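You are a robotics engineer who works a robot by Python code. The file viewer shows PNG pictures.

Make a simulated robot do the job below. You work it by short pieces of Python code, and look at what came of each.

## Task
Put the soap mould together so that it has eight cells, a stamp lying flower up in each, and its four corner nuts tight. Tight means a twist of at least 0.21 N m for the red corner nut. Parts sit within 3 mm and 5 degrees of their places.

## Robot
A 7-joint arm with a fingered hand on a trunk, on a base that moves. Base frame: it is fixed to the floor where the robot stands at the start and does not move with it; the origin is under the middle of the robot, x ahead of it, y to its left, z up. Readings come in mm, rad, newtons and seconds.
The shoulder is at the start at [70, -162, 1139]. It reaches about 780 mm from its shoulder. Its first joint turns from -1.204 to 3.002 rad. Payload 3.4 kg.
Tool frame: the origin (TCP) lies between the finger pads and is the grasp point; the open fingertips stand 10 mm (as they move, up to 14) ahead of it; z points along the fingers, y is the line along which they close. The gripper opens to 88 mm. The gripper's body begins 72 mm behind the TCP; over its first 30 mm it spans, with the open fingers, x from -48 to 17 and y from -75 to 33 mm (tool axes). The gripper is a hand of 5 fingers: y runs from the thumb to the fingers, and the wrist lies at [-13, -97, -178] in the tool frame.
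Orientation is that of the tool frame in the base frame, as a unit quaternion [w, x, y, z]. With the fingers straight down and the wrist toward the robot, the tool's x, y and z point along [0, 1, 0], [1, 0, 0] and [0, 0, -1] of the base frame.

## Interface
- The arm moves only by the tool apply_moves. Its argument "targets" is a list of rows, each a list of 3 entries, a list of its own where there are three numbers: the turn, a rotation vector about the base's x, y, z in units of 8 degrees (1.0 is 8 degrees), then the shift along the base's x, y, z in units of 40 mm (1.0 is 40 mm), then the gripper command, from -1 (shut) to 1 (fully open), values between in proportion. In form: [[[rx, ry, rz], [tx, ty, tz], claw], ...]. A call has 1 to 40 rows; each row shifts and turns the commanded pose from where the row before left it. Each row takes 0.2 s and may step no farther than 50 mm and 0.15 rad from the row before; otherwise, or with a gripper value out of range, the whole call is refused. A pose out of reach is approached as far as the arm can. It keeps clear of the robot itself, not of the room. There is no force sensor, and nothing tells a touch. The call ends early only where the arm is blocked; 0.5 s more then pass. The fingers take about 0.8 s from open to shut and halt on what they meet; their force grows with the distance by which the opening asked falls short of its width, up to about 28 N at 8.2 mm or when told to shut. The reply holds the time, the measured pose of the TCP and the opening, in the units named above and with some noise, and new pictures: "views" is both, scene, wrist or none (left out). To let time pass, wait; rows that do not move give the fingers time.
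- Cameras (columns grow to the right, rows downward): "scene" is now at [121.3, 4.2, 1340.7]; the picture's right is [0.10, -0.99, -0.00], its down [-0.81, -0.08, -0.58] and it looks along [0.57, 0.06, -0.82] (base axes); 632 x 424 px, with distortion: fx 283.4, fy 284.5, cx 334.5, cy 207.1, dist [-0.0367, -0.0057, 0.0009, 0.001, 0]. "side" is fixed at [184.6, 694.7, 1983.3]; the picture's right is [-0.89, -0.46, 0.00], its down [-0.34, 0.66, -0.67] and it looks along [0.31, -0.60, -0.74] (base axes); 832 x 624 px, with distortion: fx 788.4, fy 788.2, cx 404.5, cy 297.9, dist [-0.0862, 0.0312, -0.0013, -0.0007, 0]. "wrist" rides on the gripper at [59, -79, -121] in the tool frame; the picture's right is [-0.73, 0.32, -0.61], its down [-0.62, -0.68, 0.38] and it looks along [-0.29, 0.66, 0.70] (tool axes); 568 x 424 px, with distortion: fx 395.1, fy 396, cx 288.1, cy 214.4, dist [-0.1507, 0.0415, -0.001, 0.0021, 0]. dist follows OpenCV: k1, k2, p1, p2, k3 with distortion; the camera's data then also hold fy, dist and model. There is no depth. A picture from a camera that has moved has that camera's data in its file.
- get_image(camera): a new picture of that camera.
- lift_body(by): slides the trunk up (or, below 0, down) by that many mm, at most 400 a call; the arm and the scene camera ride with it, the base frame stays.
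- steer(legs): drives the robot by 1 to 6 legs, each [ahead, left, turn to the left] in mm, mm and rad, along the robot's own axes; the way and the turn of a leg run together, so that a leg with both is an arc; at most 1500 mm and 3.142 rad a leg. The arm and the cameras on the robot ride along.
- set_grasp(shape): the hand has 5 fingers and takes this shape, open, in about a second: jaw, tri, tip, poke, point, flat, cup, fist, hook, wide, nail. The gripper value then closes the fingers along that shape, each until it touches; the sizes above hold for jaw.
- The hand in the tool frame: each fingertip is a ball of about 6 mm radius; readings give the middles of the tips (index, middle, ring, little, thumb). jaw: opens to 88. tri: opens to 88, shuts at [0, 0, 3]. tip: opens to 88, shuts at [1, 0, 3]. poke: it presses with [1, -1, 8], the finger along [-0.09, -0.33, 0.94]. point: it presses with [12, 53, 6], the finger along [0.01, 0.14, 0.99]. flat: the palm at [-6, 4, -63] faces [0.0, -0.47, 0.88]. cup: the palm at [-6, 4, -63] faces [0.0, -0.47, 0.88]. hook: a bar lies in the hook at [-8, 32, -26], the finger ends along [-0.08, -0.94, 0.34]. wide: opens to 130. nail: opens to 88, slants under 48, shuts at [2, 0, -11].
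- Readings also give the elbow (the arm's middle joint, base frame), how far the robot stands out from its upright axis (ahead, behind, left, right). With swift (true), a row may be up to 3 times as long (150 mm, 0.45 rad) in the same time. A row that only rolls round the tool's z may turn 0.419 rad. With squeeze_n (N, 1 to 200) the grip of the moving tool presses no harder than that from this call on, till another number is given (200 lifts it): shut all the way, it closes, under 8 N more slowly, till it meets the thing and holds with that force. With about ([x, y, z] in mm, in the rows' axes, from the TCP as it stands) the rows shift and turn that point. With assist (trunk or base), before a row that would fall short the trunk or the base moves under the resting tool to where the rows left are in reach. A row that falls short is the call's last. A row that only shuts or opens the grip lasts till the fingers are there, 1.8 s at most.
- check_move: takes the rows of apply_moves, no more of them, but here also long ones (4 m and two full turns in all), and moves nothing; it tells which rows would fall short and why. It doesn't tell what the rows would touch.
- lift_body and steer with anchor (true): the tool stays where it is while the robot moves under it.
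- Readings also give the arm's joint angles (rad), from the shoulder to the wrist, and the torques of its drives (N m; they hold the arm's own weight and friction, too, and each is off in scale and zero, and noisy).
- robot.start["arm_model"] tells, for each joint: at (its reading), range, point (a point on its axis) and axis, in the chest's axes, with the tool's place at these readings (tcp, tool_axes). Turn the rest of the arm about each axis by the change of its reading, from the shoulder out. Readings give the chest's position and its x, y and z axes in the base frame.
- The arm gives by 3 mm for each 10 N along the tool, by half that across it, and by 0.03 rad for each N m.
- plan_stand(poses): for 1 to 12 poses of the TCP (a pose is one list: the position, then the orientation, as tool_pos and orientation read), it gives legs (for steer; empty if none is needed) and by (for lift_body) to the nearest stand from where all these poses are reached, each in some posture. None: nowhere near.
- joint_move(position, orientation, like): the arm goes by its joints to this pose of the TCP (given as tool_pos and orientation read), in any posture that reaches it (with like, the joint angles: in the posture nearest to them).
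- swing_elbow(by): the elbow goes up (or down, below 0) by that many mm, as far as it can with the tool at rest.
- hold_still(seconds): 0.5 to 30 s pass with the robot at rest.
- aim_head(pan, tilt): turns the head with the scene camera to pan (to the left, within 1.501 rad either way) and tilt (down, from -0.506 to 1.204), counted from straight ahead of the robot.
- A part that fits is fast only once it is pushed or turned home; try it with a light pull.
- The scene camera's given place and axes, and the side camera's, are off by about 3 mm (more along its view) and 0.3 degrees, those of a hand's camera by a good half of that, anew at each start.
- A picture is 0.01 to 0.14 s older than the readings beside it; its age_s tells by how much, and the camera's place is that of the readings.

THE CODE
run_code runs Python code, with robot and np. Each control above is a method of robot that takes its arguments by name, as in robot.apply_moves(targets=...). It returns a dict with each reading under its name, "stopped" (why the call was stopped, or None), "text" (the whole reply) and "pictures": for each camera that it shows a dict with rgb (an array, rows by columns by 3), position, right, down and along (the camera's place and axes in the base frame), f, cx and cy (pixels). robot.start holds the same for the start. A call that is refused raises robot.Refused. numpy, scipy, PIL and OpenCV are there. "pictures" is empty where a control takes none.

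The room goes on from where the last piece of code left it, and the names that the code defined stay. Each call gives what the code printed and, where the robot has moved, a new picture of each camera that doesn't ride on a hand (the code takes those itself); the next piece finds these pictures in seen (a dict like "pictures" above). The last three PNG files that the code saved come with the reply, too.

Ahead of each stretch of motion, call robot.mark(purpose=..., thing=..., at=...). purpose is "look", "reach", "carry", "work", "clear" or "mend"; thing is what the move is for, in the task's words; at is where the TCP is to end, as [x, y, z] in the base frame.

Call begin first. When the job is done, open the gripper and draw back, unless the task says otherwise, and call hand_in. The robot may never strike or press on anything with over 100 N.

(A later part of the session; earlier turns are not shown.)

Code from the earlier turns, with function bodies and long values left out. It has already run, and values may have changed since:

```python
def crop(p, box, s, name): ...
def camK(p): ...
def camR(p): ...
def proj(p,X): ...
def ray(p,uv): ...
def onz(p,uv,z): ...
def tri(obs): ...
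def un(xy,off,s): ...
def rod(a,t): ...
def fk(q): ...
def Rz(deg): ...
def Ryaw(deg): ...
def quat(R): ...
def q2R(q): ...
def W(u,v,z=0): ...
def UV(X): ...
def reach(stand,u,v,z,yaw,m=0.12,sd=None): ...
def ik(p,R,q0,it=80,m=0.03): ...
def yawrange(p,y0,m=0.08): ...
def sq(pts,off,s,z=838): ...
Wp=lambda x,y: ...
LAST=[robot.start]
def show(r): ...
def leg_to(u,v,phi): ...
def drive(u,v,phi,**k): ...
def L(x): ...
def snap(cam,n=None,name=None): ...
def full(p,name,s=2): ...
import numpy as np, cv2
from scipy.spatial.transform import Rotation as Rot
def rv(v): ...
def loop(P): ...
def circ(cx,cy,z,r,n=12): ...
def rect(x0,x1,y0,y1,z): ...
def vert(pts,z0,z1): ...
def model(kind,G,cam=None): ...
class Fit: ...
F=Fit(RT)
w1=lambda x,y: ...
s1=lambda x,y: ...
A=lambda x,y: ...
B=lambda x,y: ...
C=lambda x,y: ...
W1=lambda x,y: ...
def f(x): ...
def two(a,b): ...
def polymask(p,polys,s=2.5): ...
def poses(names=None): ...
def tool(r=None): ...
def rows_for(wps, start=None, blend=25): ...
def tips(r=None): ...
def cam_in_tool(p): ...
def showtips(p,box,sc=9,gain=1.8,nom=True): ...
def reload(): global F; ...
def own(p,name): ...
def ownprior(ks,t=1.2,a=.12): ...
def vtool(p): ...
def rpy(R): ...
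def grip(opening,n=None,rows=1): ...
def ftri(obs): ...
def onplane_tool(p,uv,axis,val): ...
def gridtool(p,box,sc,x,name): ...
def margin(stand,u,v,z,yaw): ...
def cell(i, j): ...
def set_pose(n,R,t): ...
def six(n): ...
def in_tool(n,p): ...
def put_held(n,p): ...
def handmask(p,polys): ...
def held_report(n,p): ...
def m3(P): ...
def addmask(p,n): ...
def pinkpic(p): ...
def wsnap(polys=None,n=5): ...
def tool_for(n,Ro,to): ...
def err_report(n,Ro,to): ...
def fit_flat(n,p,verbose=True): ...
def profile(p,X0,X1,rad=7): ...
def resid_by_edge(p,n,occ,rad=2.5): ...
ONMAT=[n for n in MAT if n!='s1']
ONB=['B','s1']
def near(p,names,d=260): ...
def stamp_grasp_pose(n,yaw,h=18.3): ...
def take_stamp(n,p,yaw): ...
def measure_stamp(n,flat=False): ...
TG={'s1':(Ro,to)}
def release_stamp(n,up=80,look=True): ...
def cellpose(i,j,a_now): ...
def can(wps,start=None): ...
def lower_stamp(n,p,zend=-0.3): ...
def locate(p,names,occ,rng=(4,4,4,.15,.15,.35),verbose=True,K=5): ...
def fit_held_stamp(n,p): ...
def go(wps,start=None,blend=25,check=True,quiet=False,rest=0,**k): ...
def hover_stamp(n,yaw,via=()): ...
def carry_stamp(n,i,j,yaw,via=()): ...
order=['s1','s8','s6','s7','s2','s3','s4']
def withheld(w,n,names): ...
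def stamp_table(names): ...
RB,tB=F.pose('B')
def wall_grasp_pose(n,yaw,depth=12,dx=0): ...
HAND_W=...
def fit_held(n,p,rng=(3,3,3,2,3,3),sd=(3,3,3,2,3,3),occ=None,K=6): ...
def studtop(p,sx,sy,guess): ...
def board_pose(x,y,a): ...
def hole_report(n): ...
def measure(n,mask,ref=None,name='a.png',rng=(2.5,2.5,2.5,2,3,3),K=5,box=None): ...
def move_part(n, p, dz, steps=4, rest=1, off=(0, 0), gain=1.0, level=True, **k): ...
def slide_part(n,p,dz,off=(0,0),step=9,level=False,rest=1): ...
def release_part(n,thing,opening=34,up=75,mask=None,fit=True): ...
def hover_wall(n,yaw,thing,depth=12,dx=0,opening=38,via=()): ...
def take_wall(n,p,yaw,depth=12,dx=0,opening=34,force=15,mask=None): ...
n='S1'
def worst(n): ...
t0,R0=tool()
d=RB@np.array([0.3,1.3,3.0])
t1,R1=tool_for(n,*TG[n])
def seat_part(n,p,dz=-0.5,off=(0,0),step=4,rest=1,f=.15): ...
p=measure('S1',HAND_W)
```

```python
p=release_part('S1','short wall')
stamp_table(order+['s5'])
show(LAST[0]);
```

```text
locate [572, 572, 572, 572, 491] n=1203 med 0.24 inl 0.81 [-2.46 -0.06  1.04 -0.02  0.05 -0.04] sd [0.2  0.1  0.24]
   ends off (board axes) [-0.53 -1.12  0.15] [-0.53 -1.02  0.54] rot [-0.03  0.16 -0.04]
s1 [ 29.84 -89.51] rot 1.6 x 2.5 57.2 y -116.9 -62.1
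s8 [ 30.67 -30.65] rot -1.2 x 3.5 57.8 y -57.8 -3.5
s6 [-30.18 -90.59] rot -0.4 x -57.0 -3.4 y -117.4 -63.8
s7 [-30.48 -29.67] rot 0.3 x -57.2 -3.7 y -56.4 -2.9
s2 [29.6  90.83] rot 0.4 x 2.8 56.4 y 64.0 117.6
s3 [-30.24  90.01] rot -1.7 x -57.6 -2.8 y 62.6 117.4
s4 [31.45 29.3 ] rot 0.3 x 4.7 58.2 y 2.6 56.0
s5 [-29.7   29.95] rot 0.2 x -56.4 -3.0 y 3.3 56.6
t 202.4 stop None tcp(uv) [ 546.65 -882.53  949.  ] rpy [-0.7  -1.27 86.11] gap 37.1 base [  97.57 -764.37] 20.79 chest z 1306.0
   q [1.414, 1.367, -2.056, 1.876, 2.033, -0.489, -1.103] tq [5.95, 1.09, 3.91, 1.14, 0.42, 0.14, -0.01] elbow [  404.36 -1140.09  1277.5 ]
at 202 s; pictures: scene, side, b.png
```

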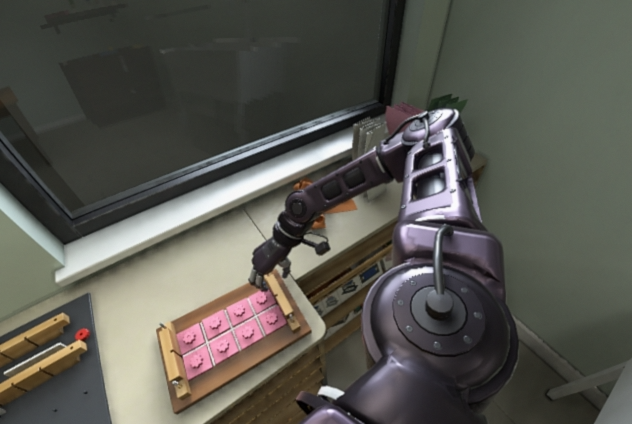

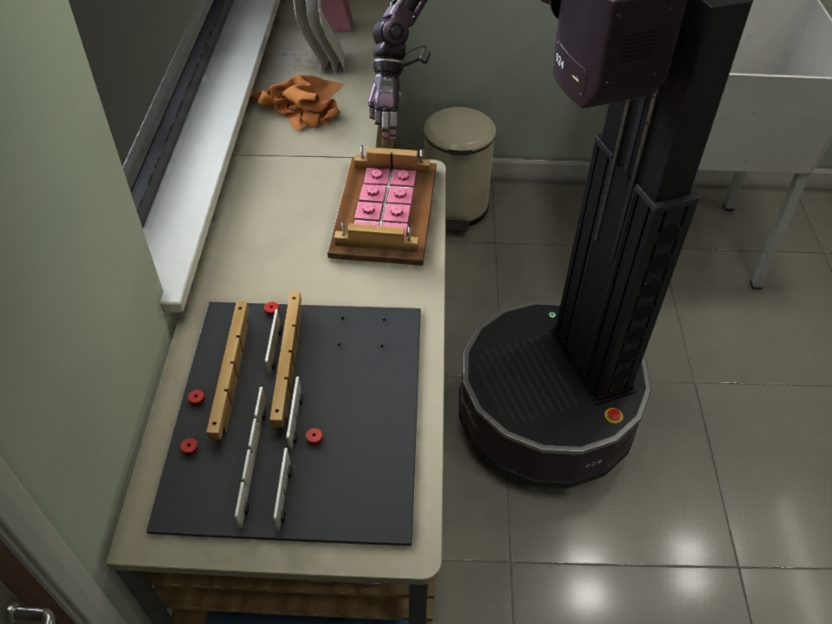

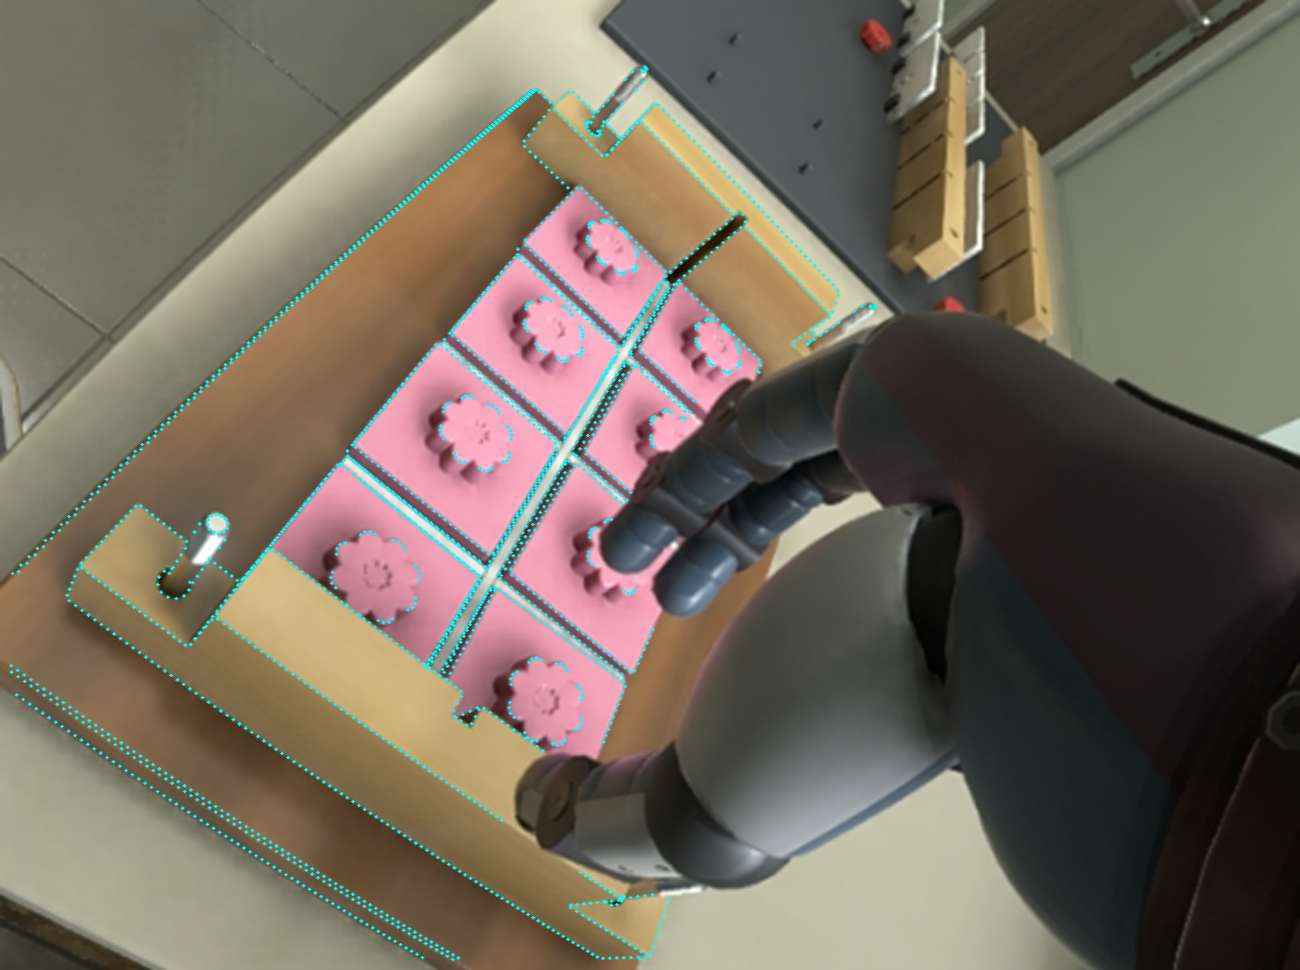

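```python
poses(['L1','L2','D','C1','C2','C3','n1','n2','n3','n4'])
print(ONMAT,ONB)
far=board_pose(68,0,90)[1]; nr=board_pose(-68,0,-90)[1]; print(far,nr)
tasks={'L1':(808,-286,863,0),'L1up':(808,-286,960,0),'far':(far[0],far[1],875,-4),'farup':(far[0],far[1],960,-4),'L2':(708,-316,863,1),'near':(nr[0],nr[1],875,176),'nearup':(nr[0],nr[1],950,176),'D':(742,-117,862,0)}
print(list(tasks))
for st in [(136,-278,20,166),(136,-230,20,166),(136,-350,20,166),(136,-430,20,166),(136,-430,35,166),(136,-480,35,166),(136,-430,35,100),(136,-400,45,166),(136,-480,45,166),(136,-480,45,120),(136,-520,55,140)]:
    print(st,[margin(st,*t) for t in tasks.values()])
```

```text
L1 [ 808.13 -286.49    0.     90.35    0.      0.  ]
L2 [ 708.44 -315.8     0.     91.      0.      0.  ]
D [ 742.21 -117.16    0.     89.69    0.      0.  ]
C1 [682.59 -56.66   0.    89.64   0.     0.  ]
C2 [ 681.76 -201.31    0.     89.68    0.      0.  ]
C3 [ 740.95 -356.45    0.     89.77    0.      0.  ]
n1 [ 852.59 -134.85    0.      0.      0.      0.  ]
n2 [ 861.41 -235.09    0.      0.      0.      0.  ]
n3 [ 644.02 -163.83    0.      0.      0.      0.  ]
n4 [ 759.42 -449.32    0.      0.      0.      0.  ]
['L1', 'L2', 'D', 'C1', 'C2', 'C3', 'n1', 'n2', 'n3', 'n4', 'mat'] ['B', 's1', 's8', 's6', 's7', 's2', 's3', 's4', 'S2', 's5', 'S1']
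[ 622.69 -761.87  839.22] [ 487.08 -751.62  839.22]
['L1', 'L1up', 'far', 'farup', 'L2', 'near', 'nearup', 'D']
(136, -278, 20, 166) [0.25, 0.25, 0.25, 0.25, 0.25, 0, 0, 0.25]
(136, -230, 20, 166) [0.25, 0.25, 0, 0.15, 0.25, 0, 0, 0.25]
(136, -350, 20, 166) [0.25, 0.25, 0.25, 0.25, 0.25, 0, 0, 0]
(136, -430, 20, 166) [0, 0.25, 0.25, 0.25, 0.25, 0.15, 0.15, 0]
(136, -430, 35, 166) [0.25, 0.25, 0.25, 0.25, 0.25, 0.05, 0.15, 0]
(136, -480, 35, 166) [0.25, 0.25, 0.25, 0.25, 0.25, 0.25, 0.25, 0]
(136, -430, 35, 100) [0.25, 0.25, 0.25, 0.25, 0.25, 0.15, 0.15, 0.25]
(136, -400, 45, 166) [0.25, 0.25, 0.05, 0.25, 0.25, 0, 0, 0.25]
(136, -480, 45, 166) [0.25, 0.25, 0.15, 0.25, 0.25, 0.15, 0.25, 0]
(136, -480, 45, 120) [0.25, 0.25, 0.25, 0.25, 0.25, 0.25, 0.15, 0]
(136, -520, 55, 140) [0.25, 0.25, 0.05, 0.25, 0.25, 0.15, 0.25, 0]
at 202 s; pictures: none, as the robot has not moved
```

```python
t,R=wall_grasp_pose('L1',0)
robot.mark(purpose='reach',thing='long wall',at=L(W(*t)))
drive(134,-478,35)
print(can([(t+[0,0,90],R,38),(t+[0,0,40],R,38,25),(t,R,34,12)]))
```

```text
t 204.9 stop None tcp(uv) [ 597.9  -481.05  949.6 ] rpy [ -0.53  -1.28 100.18] gap 37.1 base [ 136.39 -482.52] 35.18 chest z 1305.5
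   q [1.414, 1.365, -2.056, 1.876, 2.033, -0.49, -1.1] tq [5.79, 1.03, 3.67, 0.74, 0.39, 0.13, 0.03] elbow [ 521.67 -766.14 1280.1 ]
every row is in reach
at 205 s; pictures: scene, side
```

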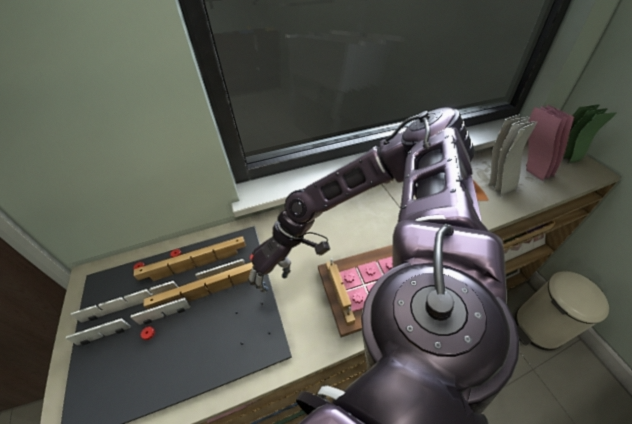

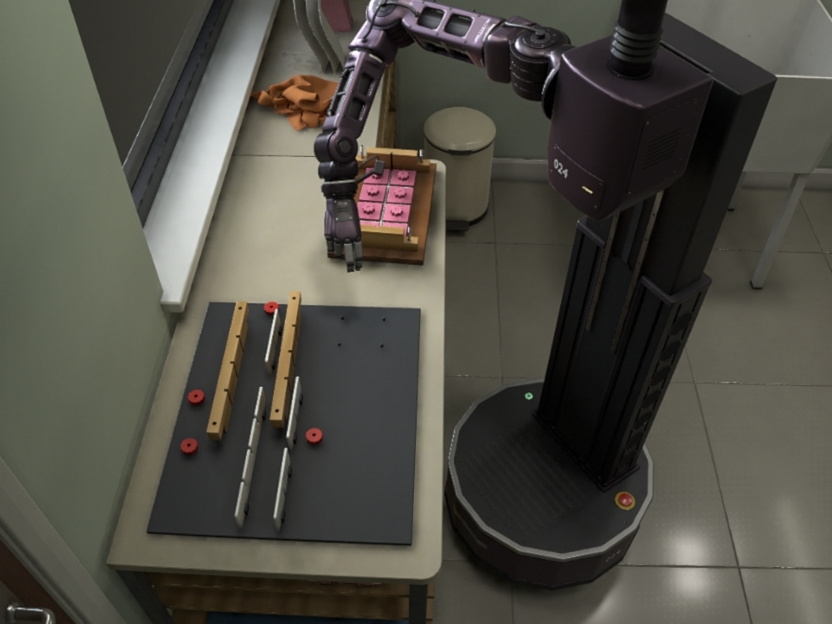

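```python
n='L1'
p=hover_wall(n,0,'long wall')
```

```text
t 208.7 stop None tcp(uv) [ 808.48 -285.41  901.8 ] rpy [0.1  0.06 0.38] gap 37.1 base [ 136.44 -482.43] 35.18 chest z 1305.6
   q [1.18, 0.372, -1.648, 0.728, 0.782, -0.899, 1.374] tq [14.03, 0.75, 2.32, 0.45, -0.6, 0.09, 0.05] elbow [ 558.18 -483.1  1187.3 ]
locate [233, 233, 233] n=561 med 0.17 inl 0.93 [ 0.16  0.9  -0.71 -0.22  0.18  0.05] sd [0.11 0.12 0.1 ]
L1 refit [-0. -0.  0.] 90.35610146567807
at 209 s; pictures: scene, side, c.png
```

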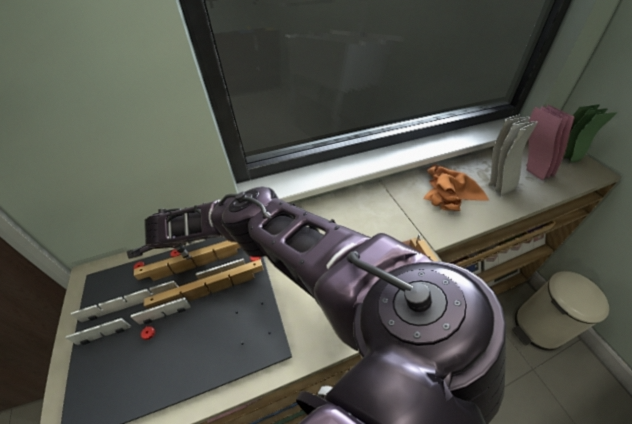

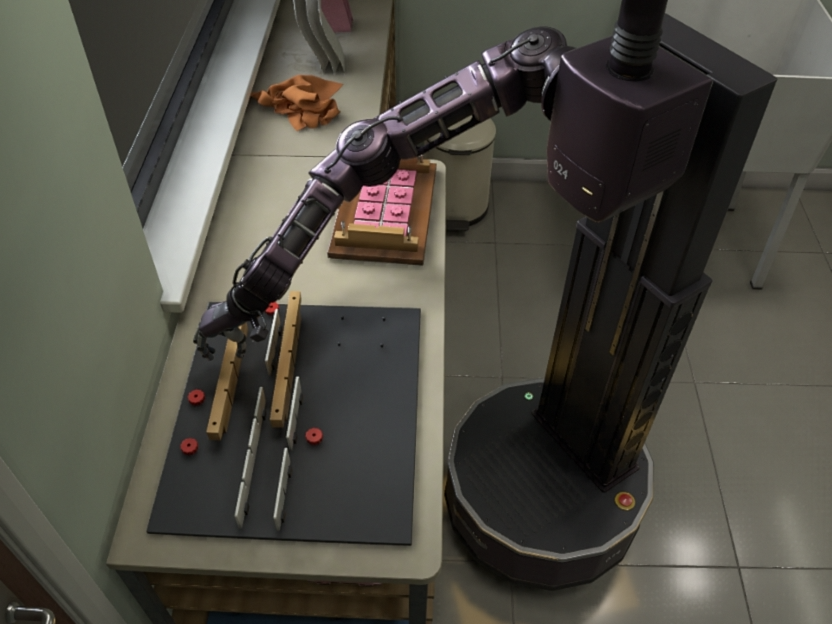

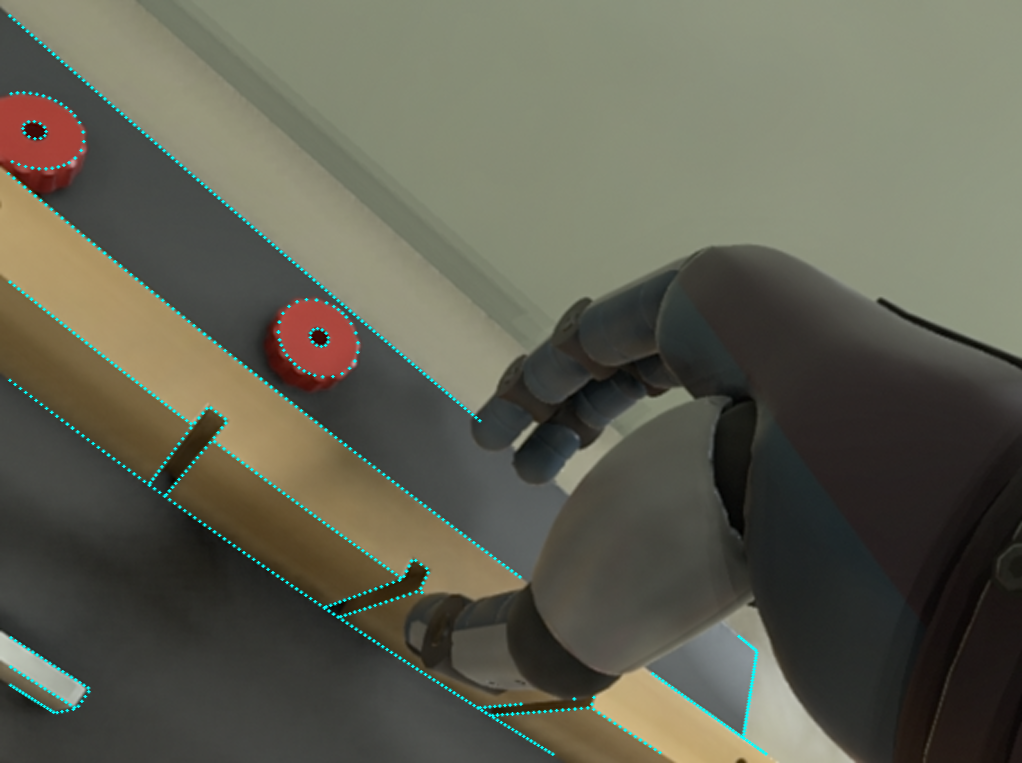

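```python
pL1_hover=p
p=take_wall(n,p,0,force=18)
TG['L1']=board_pose(68,0,90); print(F.G['L1.a'],F.G['B.a'])
```

```text
t 212.1 stop None tcp(uv) [ 810.56 -288.04  863.  ] rpy [ 0.03 -0.26  0.48] gap 13.5 base [ 136.44 -482.43] 35.18 chest z 1305.6
   q [1.098, 0.225, -1.614, 0.403, 0.812, -0.738, 1.258] tq [14.37, 0.64, 1.47, -0.04, -0.37, 0.15, 0.04] elbow [ 534.7  -450.01 1162.9 ]
   tips [[7.1, 11.9, 3.0], [-7.4, 12.6, 1.3]] [0.0, -11.4, 2.3]
locate [86, 85, 82] n=177 med 0.14 inl 0.90 [ 0.38 -1.39  0.78  0.1   0.21  0.12] sd [0.1  0.15 0.19]
held [203, 203, 203, 203, 203, 203] med 0.11 inl 0.96 sd [0.07 0.06 0.1  0.05 0.07 0.08]
   L1 in hand [ 0.47 -2.04 34.88] rot(y,x,-z of tool) [0.1  0.04 0.36]
L1 [ 808.   -287.25   -0.16   90.93   -0.04   -0.23]
90.93064957625626 -4.324006600914861
at 212 s; pictures: scene, side, c.png
```

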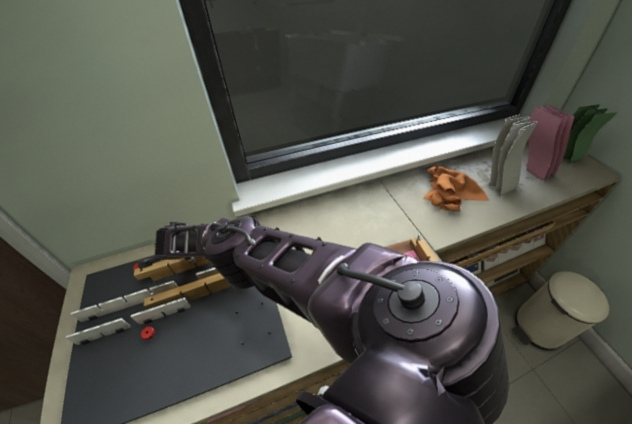

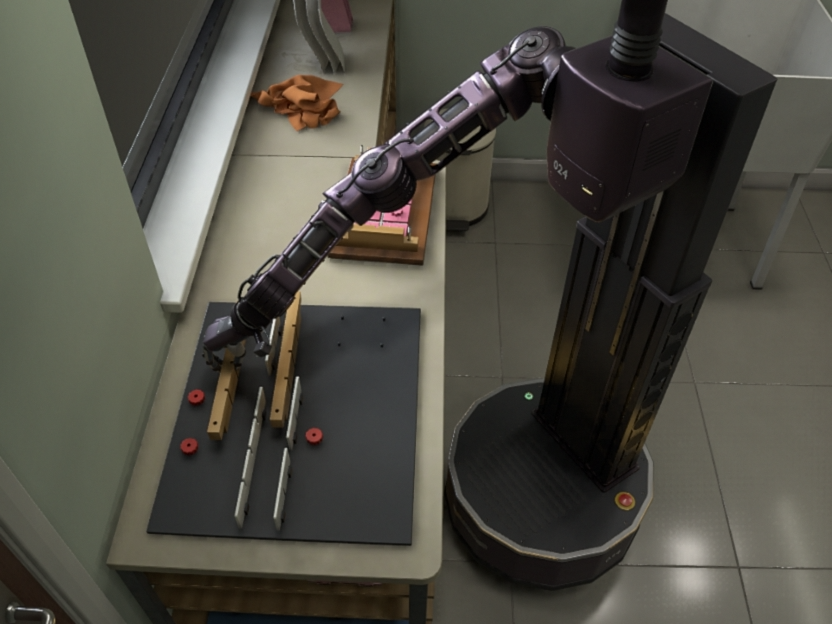

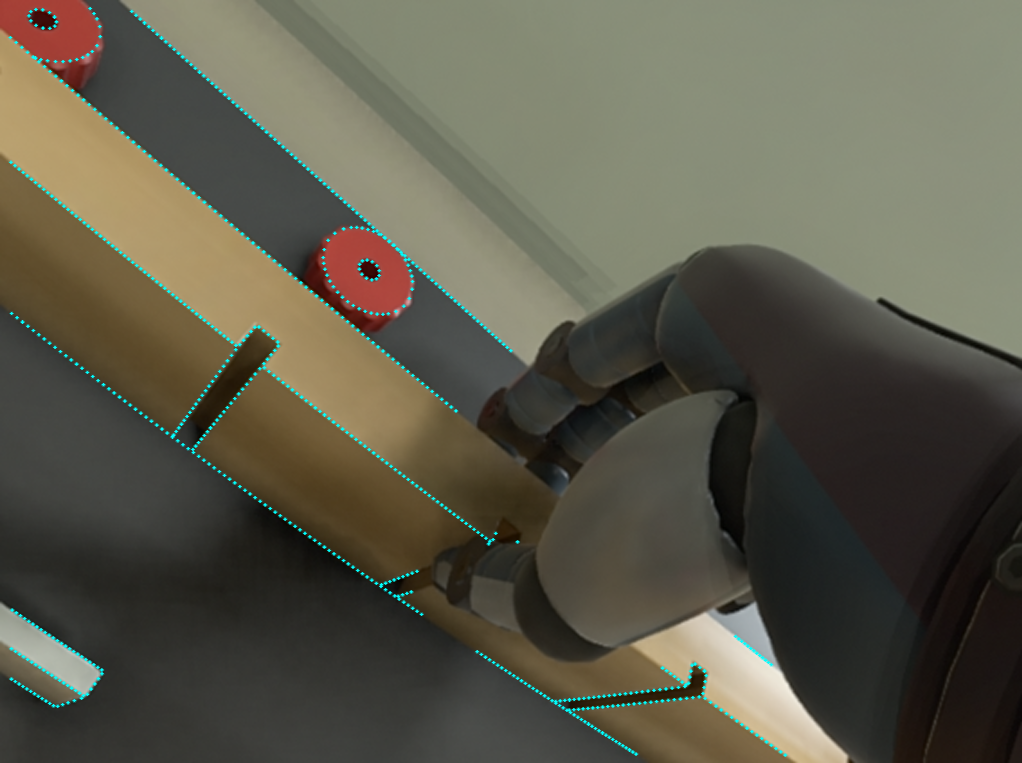

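```python
def pitched(n,deg):
    # target orientation pitched about the part's own y axis (deg>0: the part's +x end goes down)
    return TG[n][0]@rv(np.radians([0,deg,0]))
t0,R0=tool()
t1,R1=tool_for(n,pitched(n,1.5),TG[n][1]+[0,0,50]); tf,_=tool_for(n,*TG[n])
robot.mark(purpose='carry',thing='long wall',at=L(W(*tf)))
wps=[(t0+[0,0,25],R0,None,15),(np.r_[t0[:2],958],R0,None,35),(np.r_[t1[:2],958],R1,None,40),(t1,R1,None,15)]
print(t1,rpy(R1),can(wps))
go(wps,blend=30,rest=2)
p=measure(n,HAND_W)
```

```text
[ 624.74 -761.54  924.11] [-1.6  -0.05 -4.68] every row is in reach
t 217.6 stop None tcp(uv) [ 623.01 -763.14  924.  ] rpy [-1.53  0.2  -4.49] gap 9.4 base [ 136.44 -482.43] 35.18 chest z 1303.3
   q [1.105, 1.85, -2.093, 1.969, 0.047, -0.576, 1.943] tq [0.29, 3.53, 3.12, 0.44, -0.36, -0.16, 0.03] elbow [ 407.68 -857.18 1318.3 ]
held [177, 177, 176, 176, 45] med 0.19 inl 0.94 sd [0.08 0.09 0.12 0.06 0.08 0.11]
   L1 in hand [-1.51 -0.6  35.9 ] rot(y,x,-z of tool) [-3.54 -4.17  3.76]
locate [345, 345, 345, 345, 343] n=583 med 0.17 inl 0.91 [-1.94 -0.41  0.69 -0.09 -0.02  0.1 ] sd [0.31 0.23 0.15]
   ends off (board axes) [-10.9   -1.55  37.36] [ 4.38 -0.08 60.14] rot [-4.99 -3.93  3.6 ]
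at 218 s; pictures: scene, side, a.png
```

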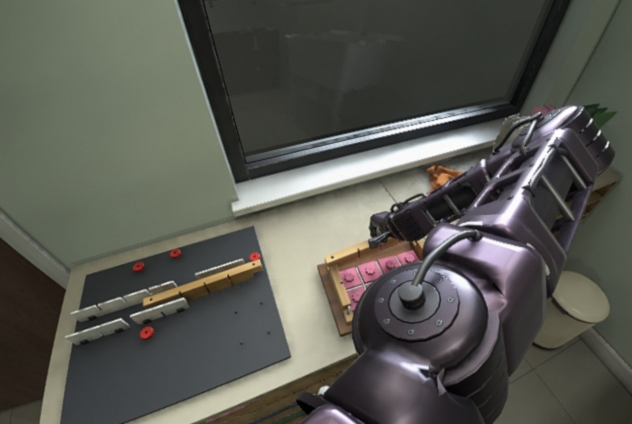

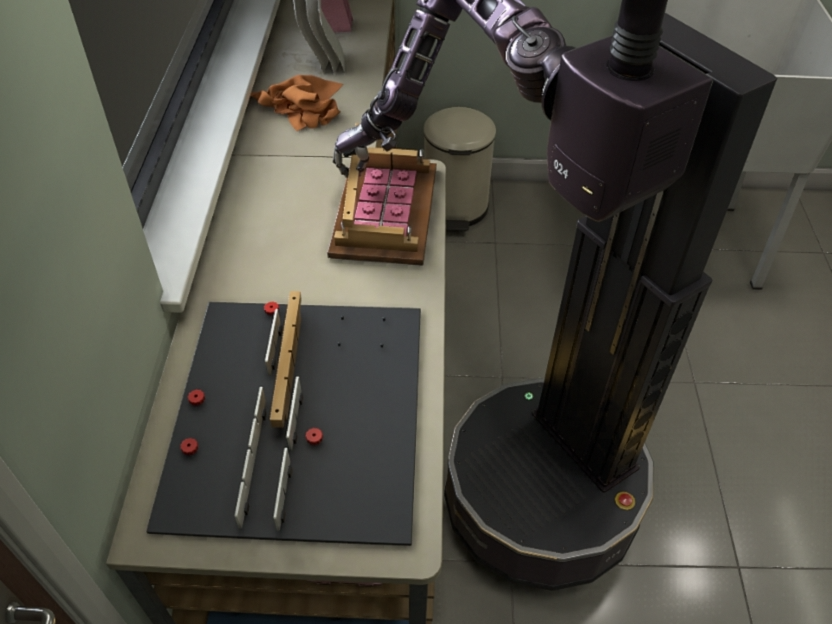

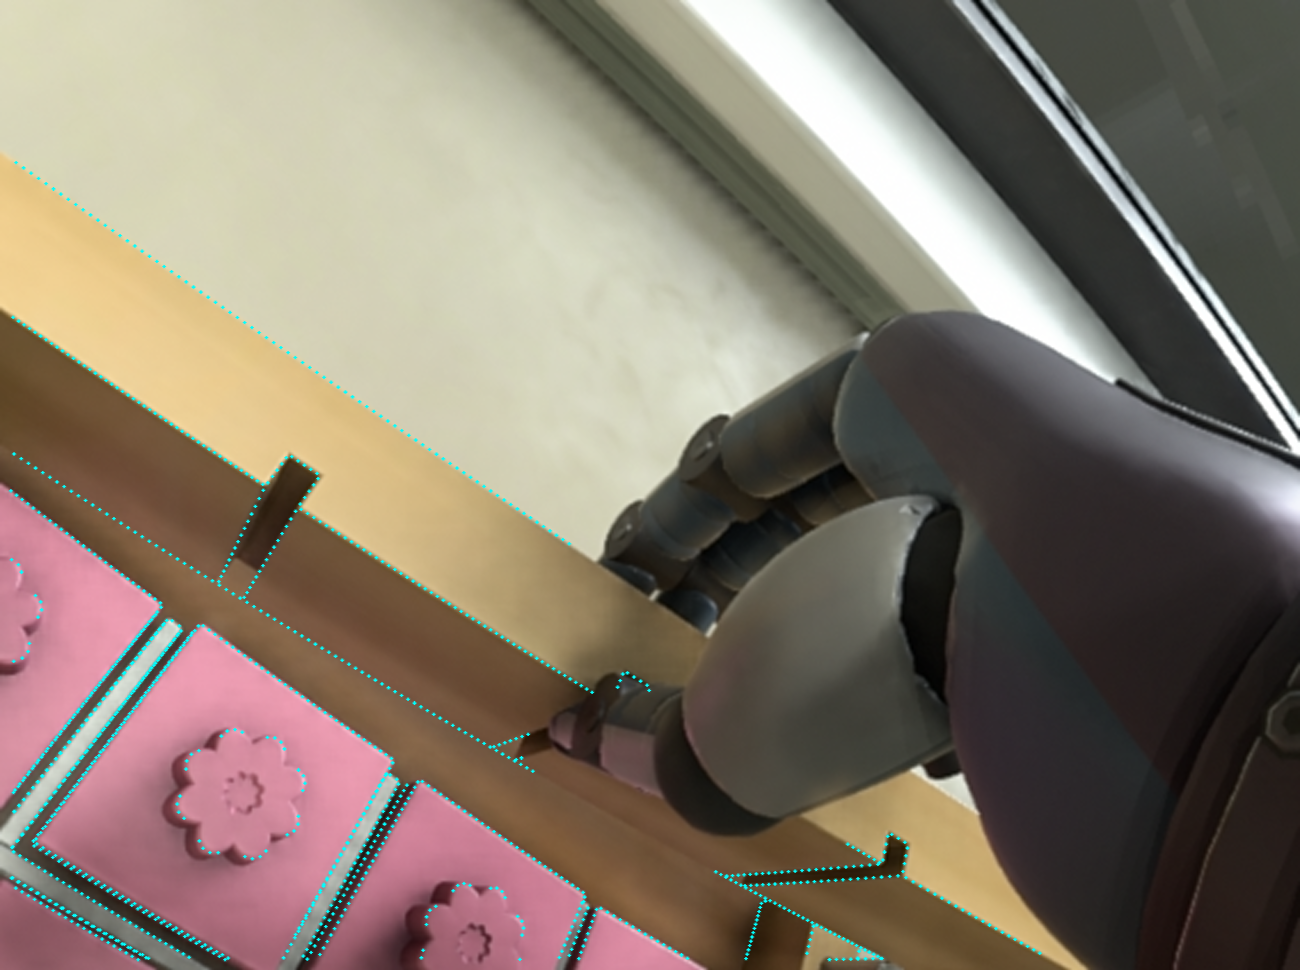

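```python
print(LAST[0]['fingertips'])
fit_held(n,p,rng=(4,4,3,2,10,10),sd=(5,5,5,5,10,10),K=16)
put_held(n,p); hole_report(n)
F.draw(p,ONB+[n],'a.png',occ=ONB+[n],gain=1.15); full(p,'b.png',2.29)
pq=snap('side',4); crop(pq,(300,110,460,290),7,'c.png')
```

```text
[[7.0, 9.1, 2.9], [-7.5, 9.7, 2.6], [-20.7, -4.3, -55.5], [-31.4, -4.8, -58.6], [0.0, -11.4, 2.3]]
held [181, 181, 181, 181, 181, 181, 181, 180, 180, 180, 179, 170, 124, 78, 47, 35] med 0.18 inl 0.93 sd [0.09 0.09 0.12 0.06 0.08 0.11]
   L1 in hand [-1.62 -0.51 36.03] rot(y,x,-z of tool) [-3.67 -4.18  3.7 ]
   ends off (board axes) [-10.67  -1.64  36.95] [ 4.32 -0.13 60.28] rot [-5.11 -3.95  3.54]
at 218 s; pictures: a.png, b.png, c.png
```

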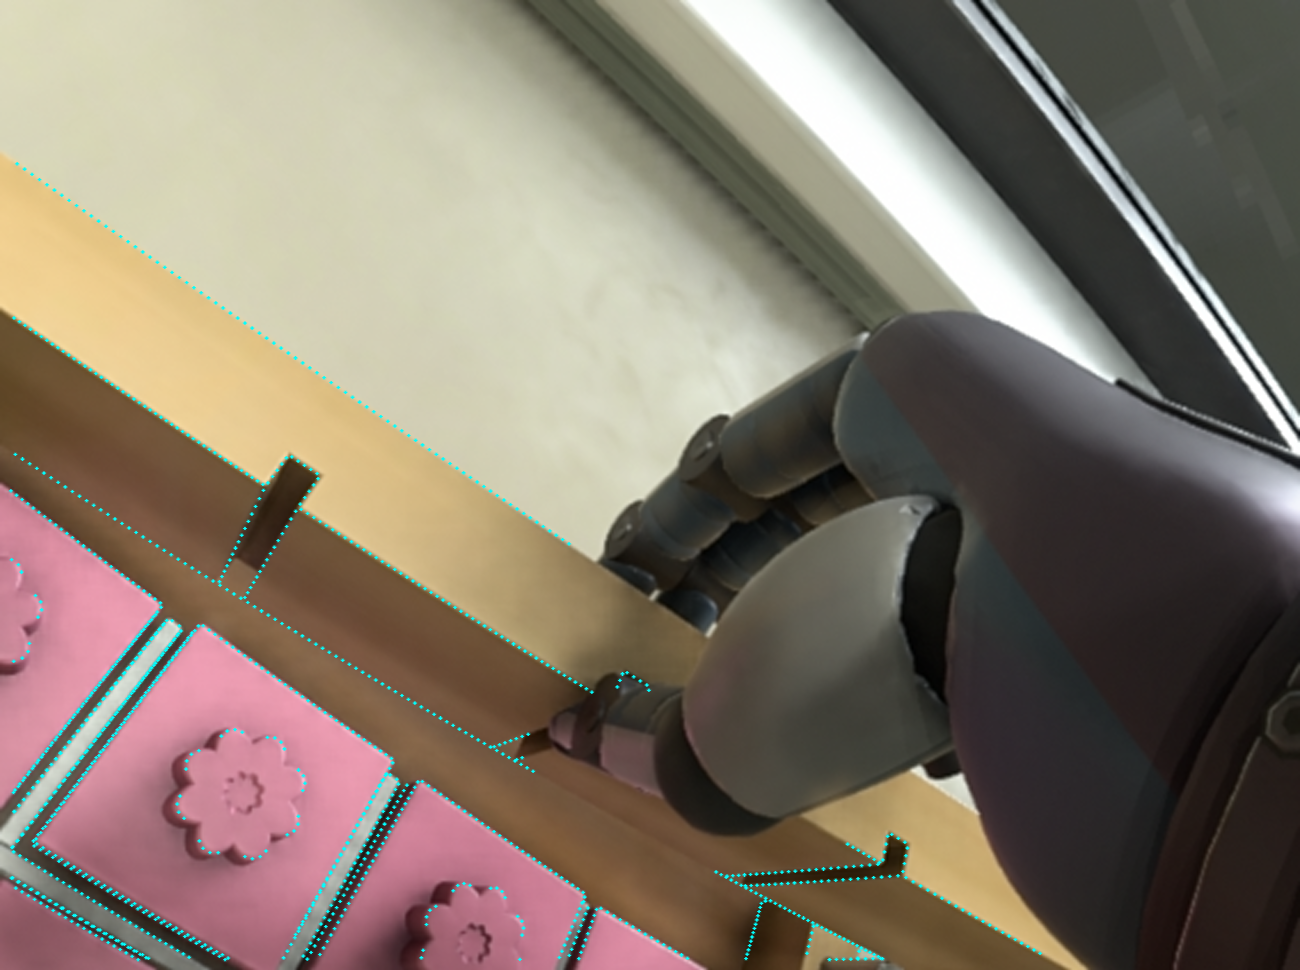

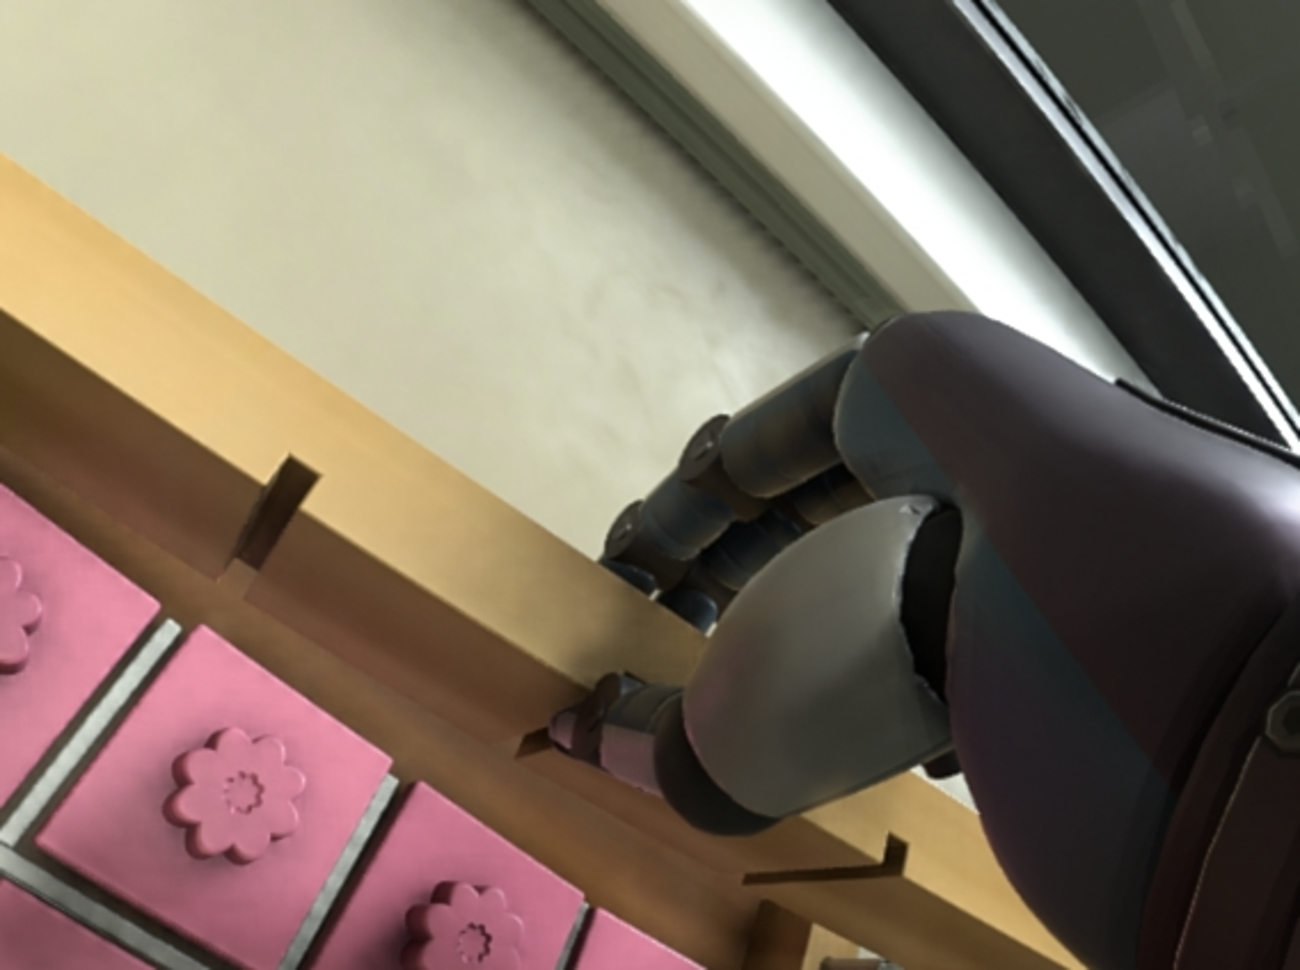

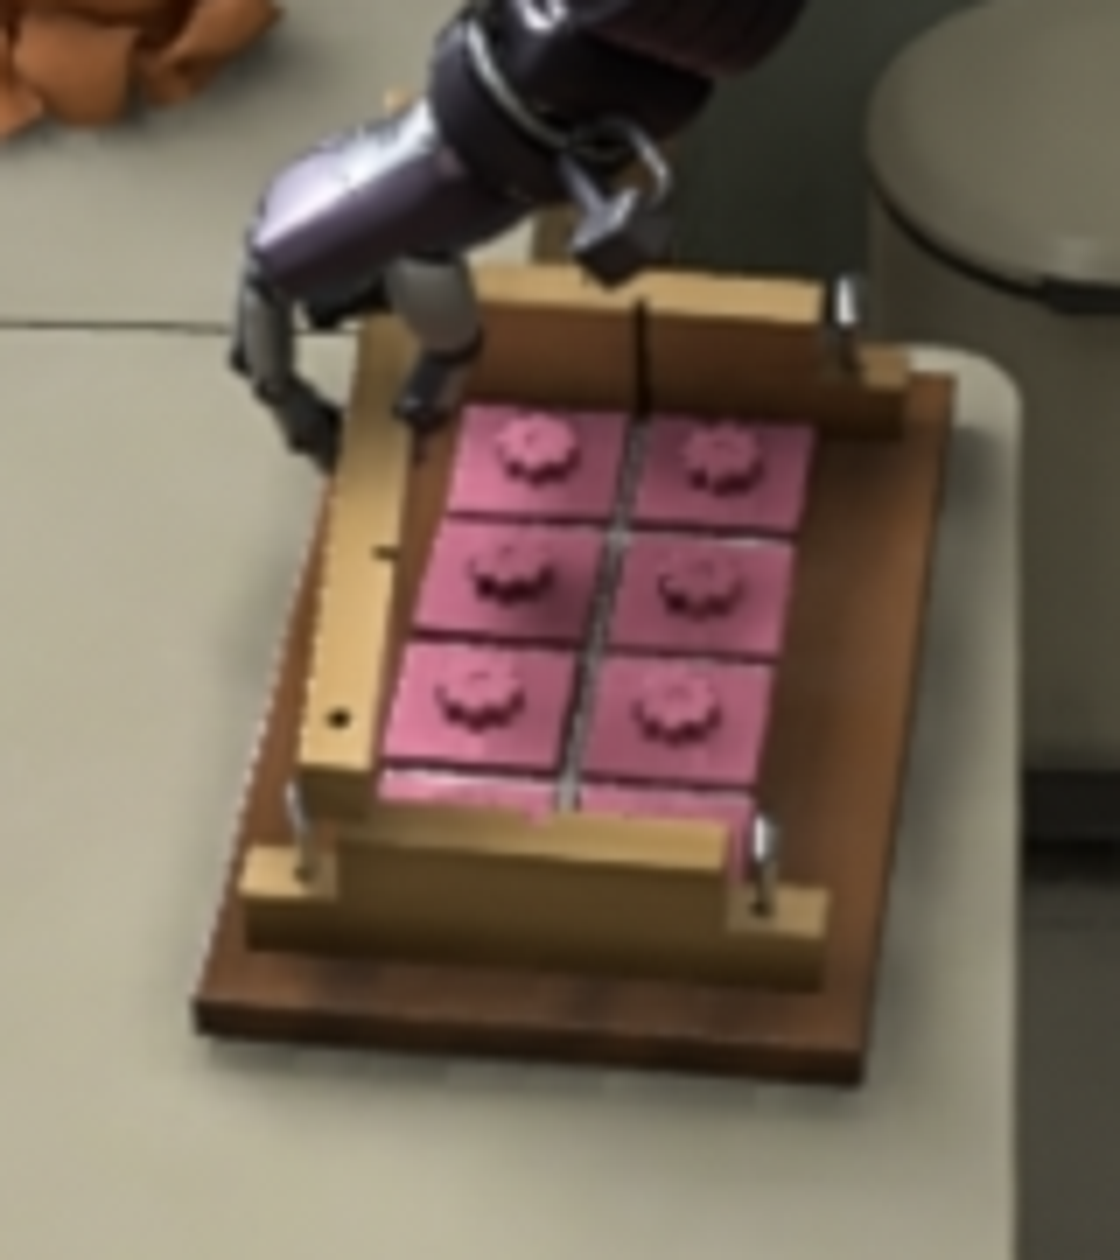

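```python
def aim_part(n,p,dz,pitch=0,off=(0,0),step=6,rest=2,rad=.03,via=None):
    t0,R0=vtool(p); t1,R1=tool_for(n,pitched(n,pitch),TG[n][1]+RB@[off[0],off[1],dz]); print('   step',(t1-t0)@RB,np.degrees(Rot.from_matrix(R1@R0.T).as_rotvec())@RB)
    d=t1-t0
    wps=[(t1,R1,None,step,rad)] if via is None else [(t0+d*[1,1,0]+[0,0,via],R1,None,step,rad),(t1,R1,None,step,rad)]
    return go(wps,start=(t0,R0),blend=2,rest=rest)
aim_part(n,p,46,1.5,via=1.5)
p=measure(n,HAND_W); print(LAST[0]['fingertips'])
```

```text
step [ 4.03  0.54 -2.81] [ 3.61  3.9  -3.59]
t 219.2 stop None tcp(uv) [ 628.19 -761.04  920.5 ] rpy [ 1.67  4.1  -8.28] gap 9.4 base [ 136.44 -482.43] 35.18 chest z 1303.3
   q [1.047, 1.829, -2.011, 1.913, 0.236, -0.504, 1.885] tq [1.39, 4.67, 3.14, 0.31, -0.43, -0.09, 0.04] elbow [ 417.09 -854.3  1319.1 ]
held [174, 174, 174, 174, 173] med 0.17 inl 0.95 sd [0.13 0.13 0.14 0.08 0.13 0.16]
   L1 in hand [-1.9  -0.19 36.24] rot(y,x,-z of tool) [-3.98 -4.41  3.76]
locate [392, 392, 392, 392, 392] n=620 med 0.20 inl 0.89 [-1.04  0.31  0.52 -0.05 -0.01  0.1 ] sd [0.33 0.25 0.13]
   ends off (board axes) [ 3.11  1.54 41.64] [ 2.24  1.69 50.48] rot [-1.98 -0.26 -0.19]
[[7.0, 9.1, 2.9], [-7.5, 9.7, 2.6], [-20.7, -4.3, -55.5], [-31.4, -4.8, -58.6], [0.0, -11.4, 2.3]]
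at 219 s; pictures: scene, side, a.png
```

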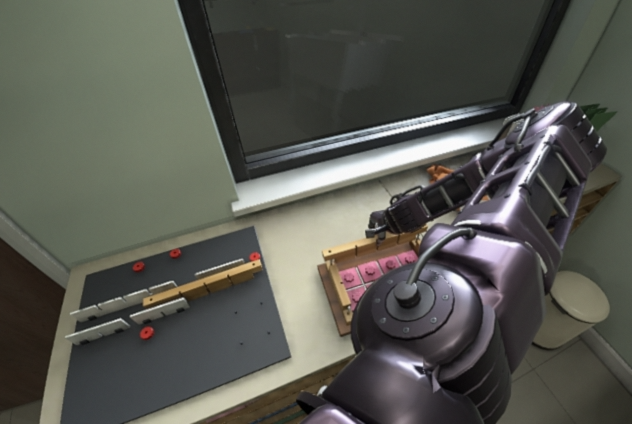

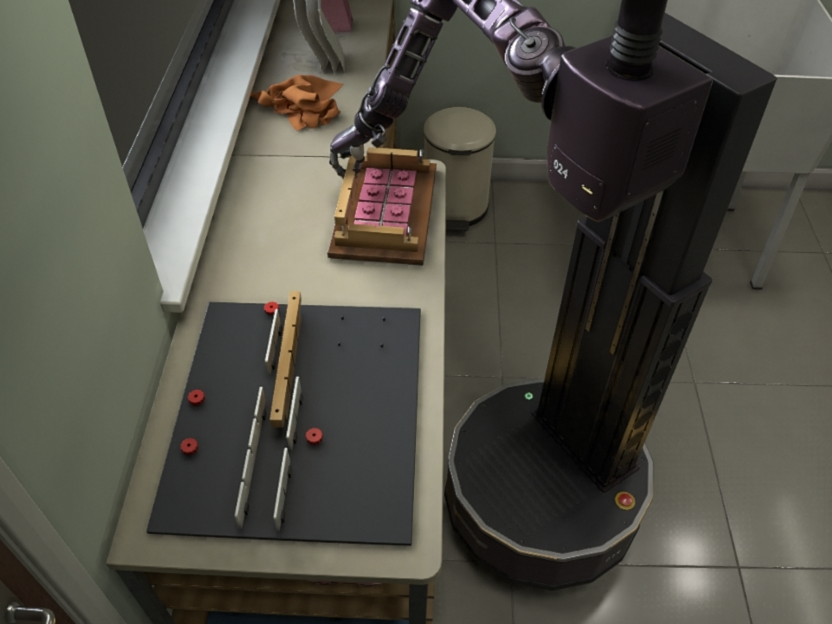

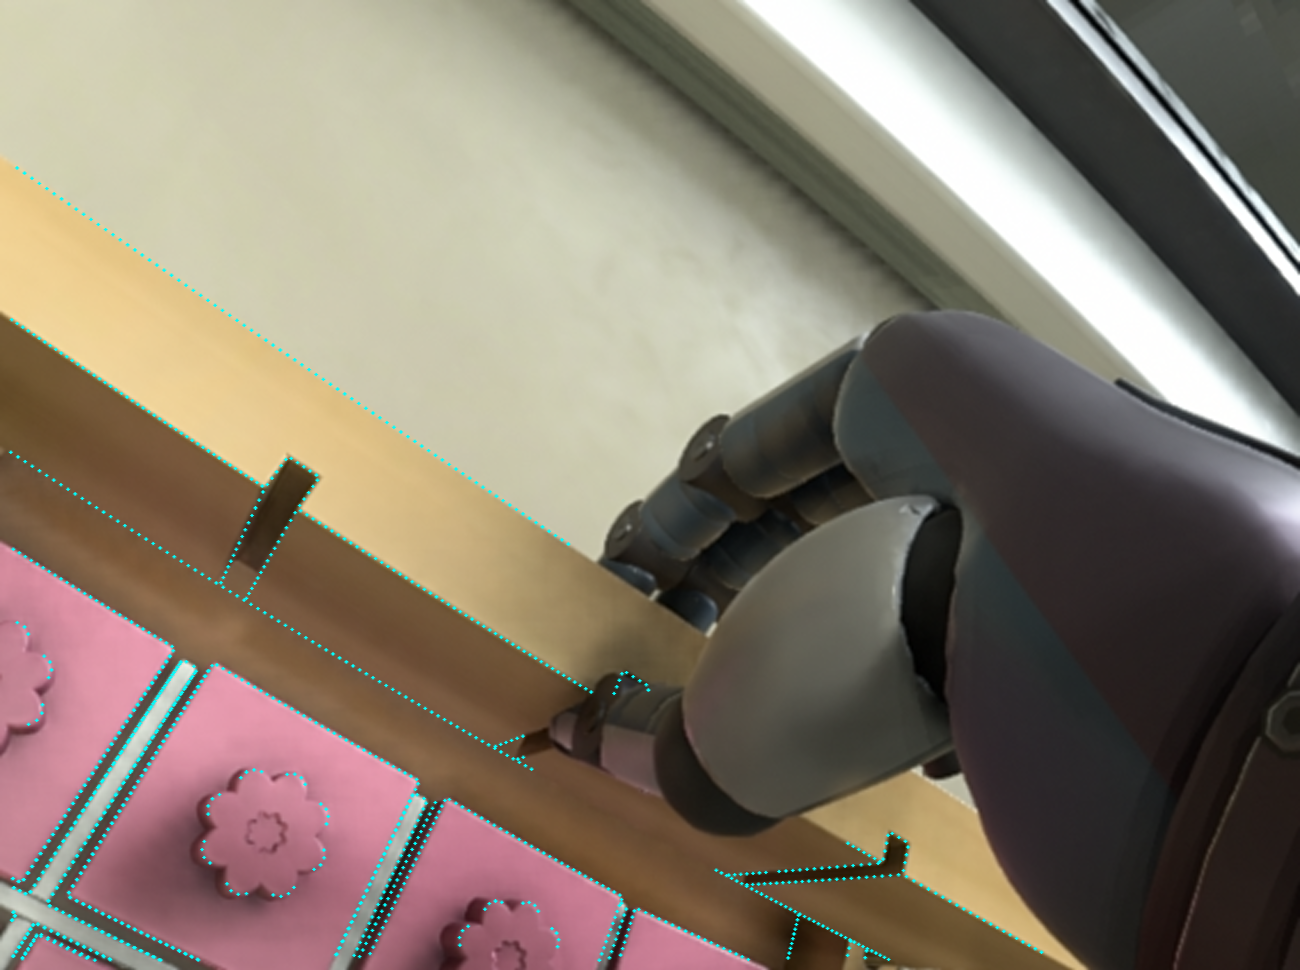

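```python
aim_part(n,p,44,1.9,step=3)
p=measure(n,HAND_W)
```

```text
step [-2.62 -0.85 -2.09] [0.08 0.26 0.18]
t 220.2 stop None tcp(uv) [ 626.03 -762.57  919.3 ] rpy [ 1.8   4.32 -7.95] gap 9.4 base [ 136.44 -482.43] 35.18 chest z 1303.3
   q [1.052, 1.831, -2.028, 1.913, 0.218, -0.497, 1.897] tq [1.39, 3.94, 2.91, 0.45, -0.43, -0.09, 0.08] elbow [ 417.09 -854.3  1319.1 ]
held [175, 175, 175, 175, 175] med 0.18 inl 0.93 sd [0.1  0.1  0.14 0.06 0.1  0.13]
   L1 in hand [-1.64 -0.5  35.98] rot(y,x,-z of tool) [-3.65 -4.26  3.96]
locate [405, 404, 404, 404, 404] n=677 med 0.22 inl 0.88 [ 0.2   0.43  0.05 -0.01 -0.    0.12] sd [0.33 0.25 0.13]
   ends off (board axes) [-1.77  1.43 41.42] [-0.25  1.54 48.49] rot [-1.58  0.11  0.34]
at 220 s; pictures: scene, side, a.png
```

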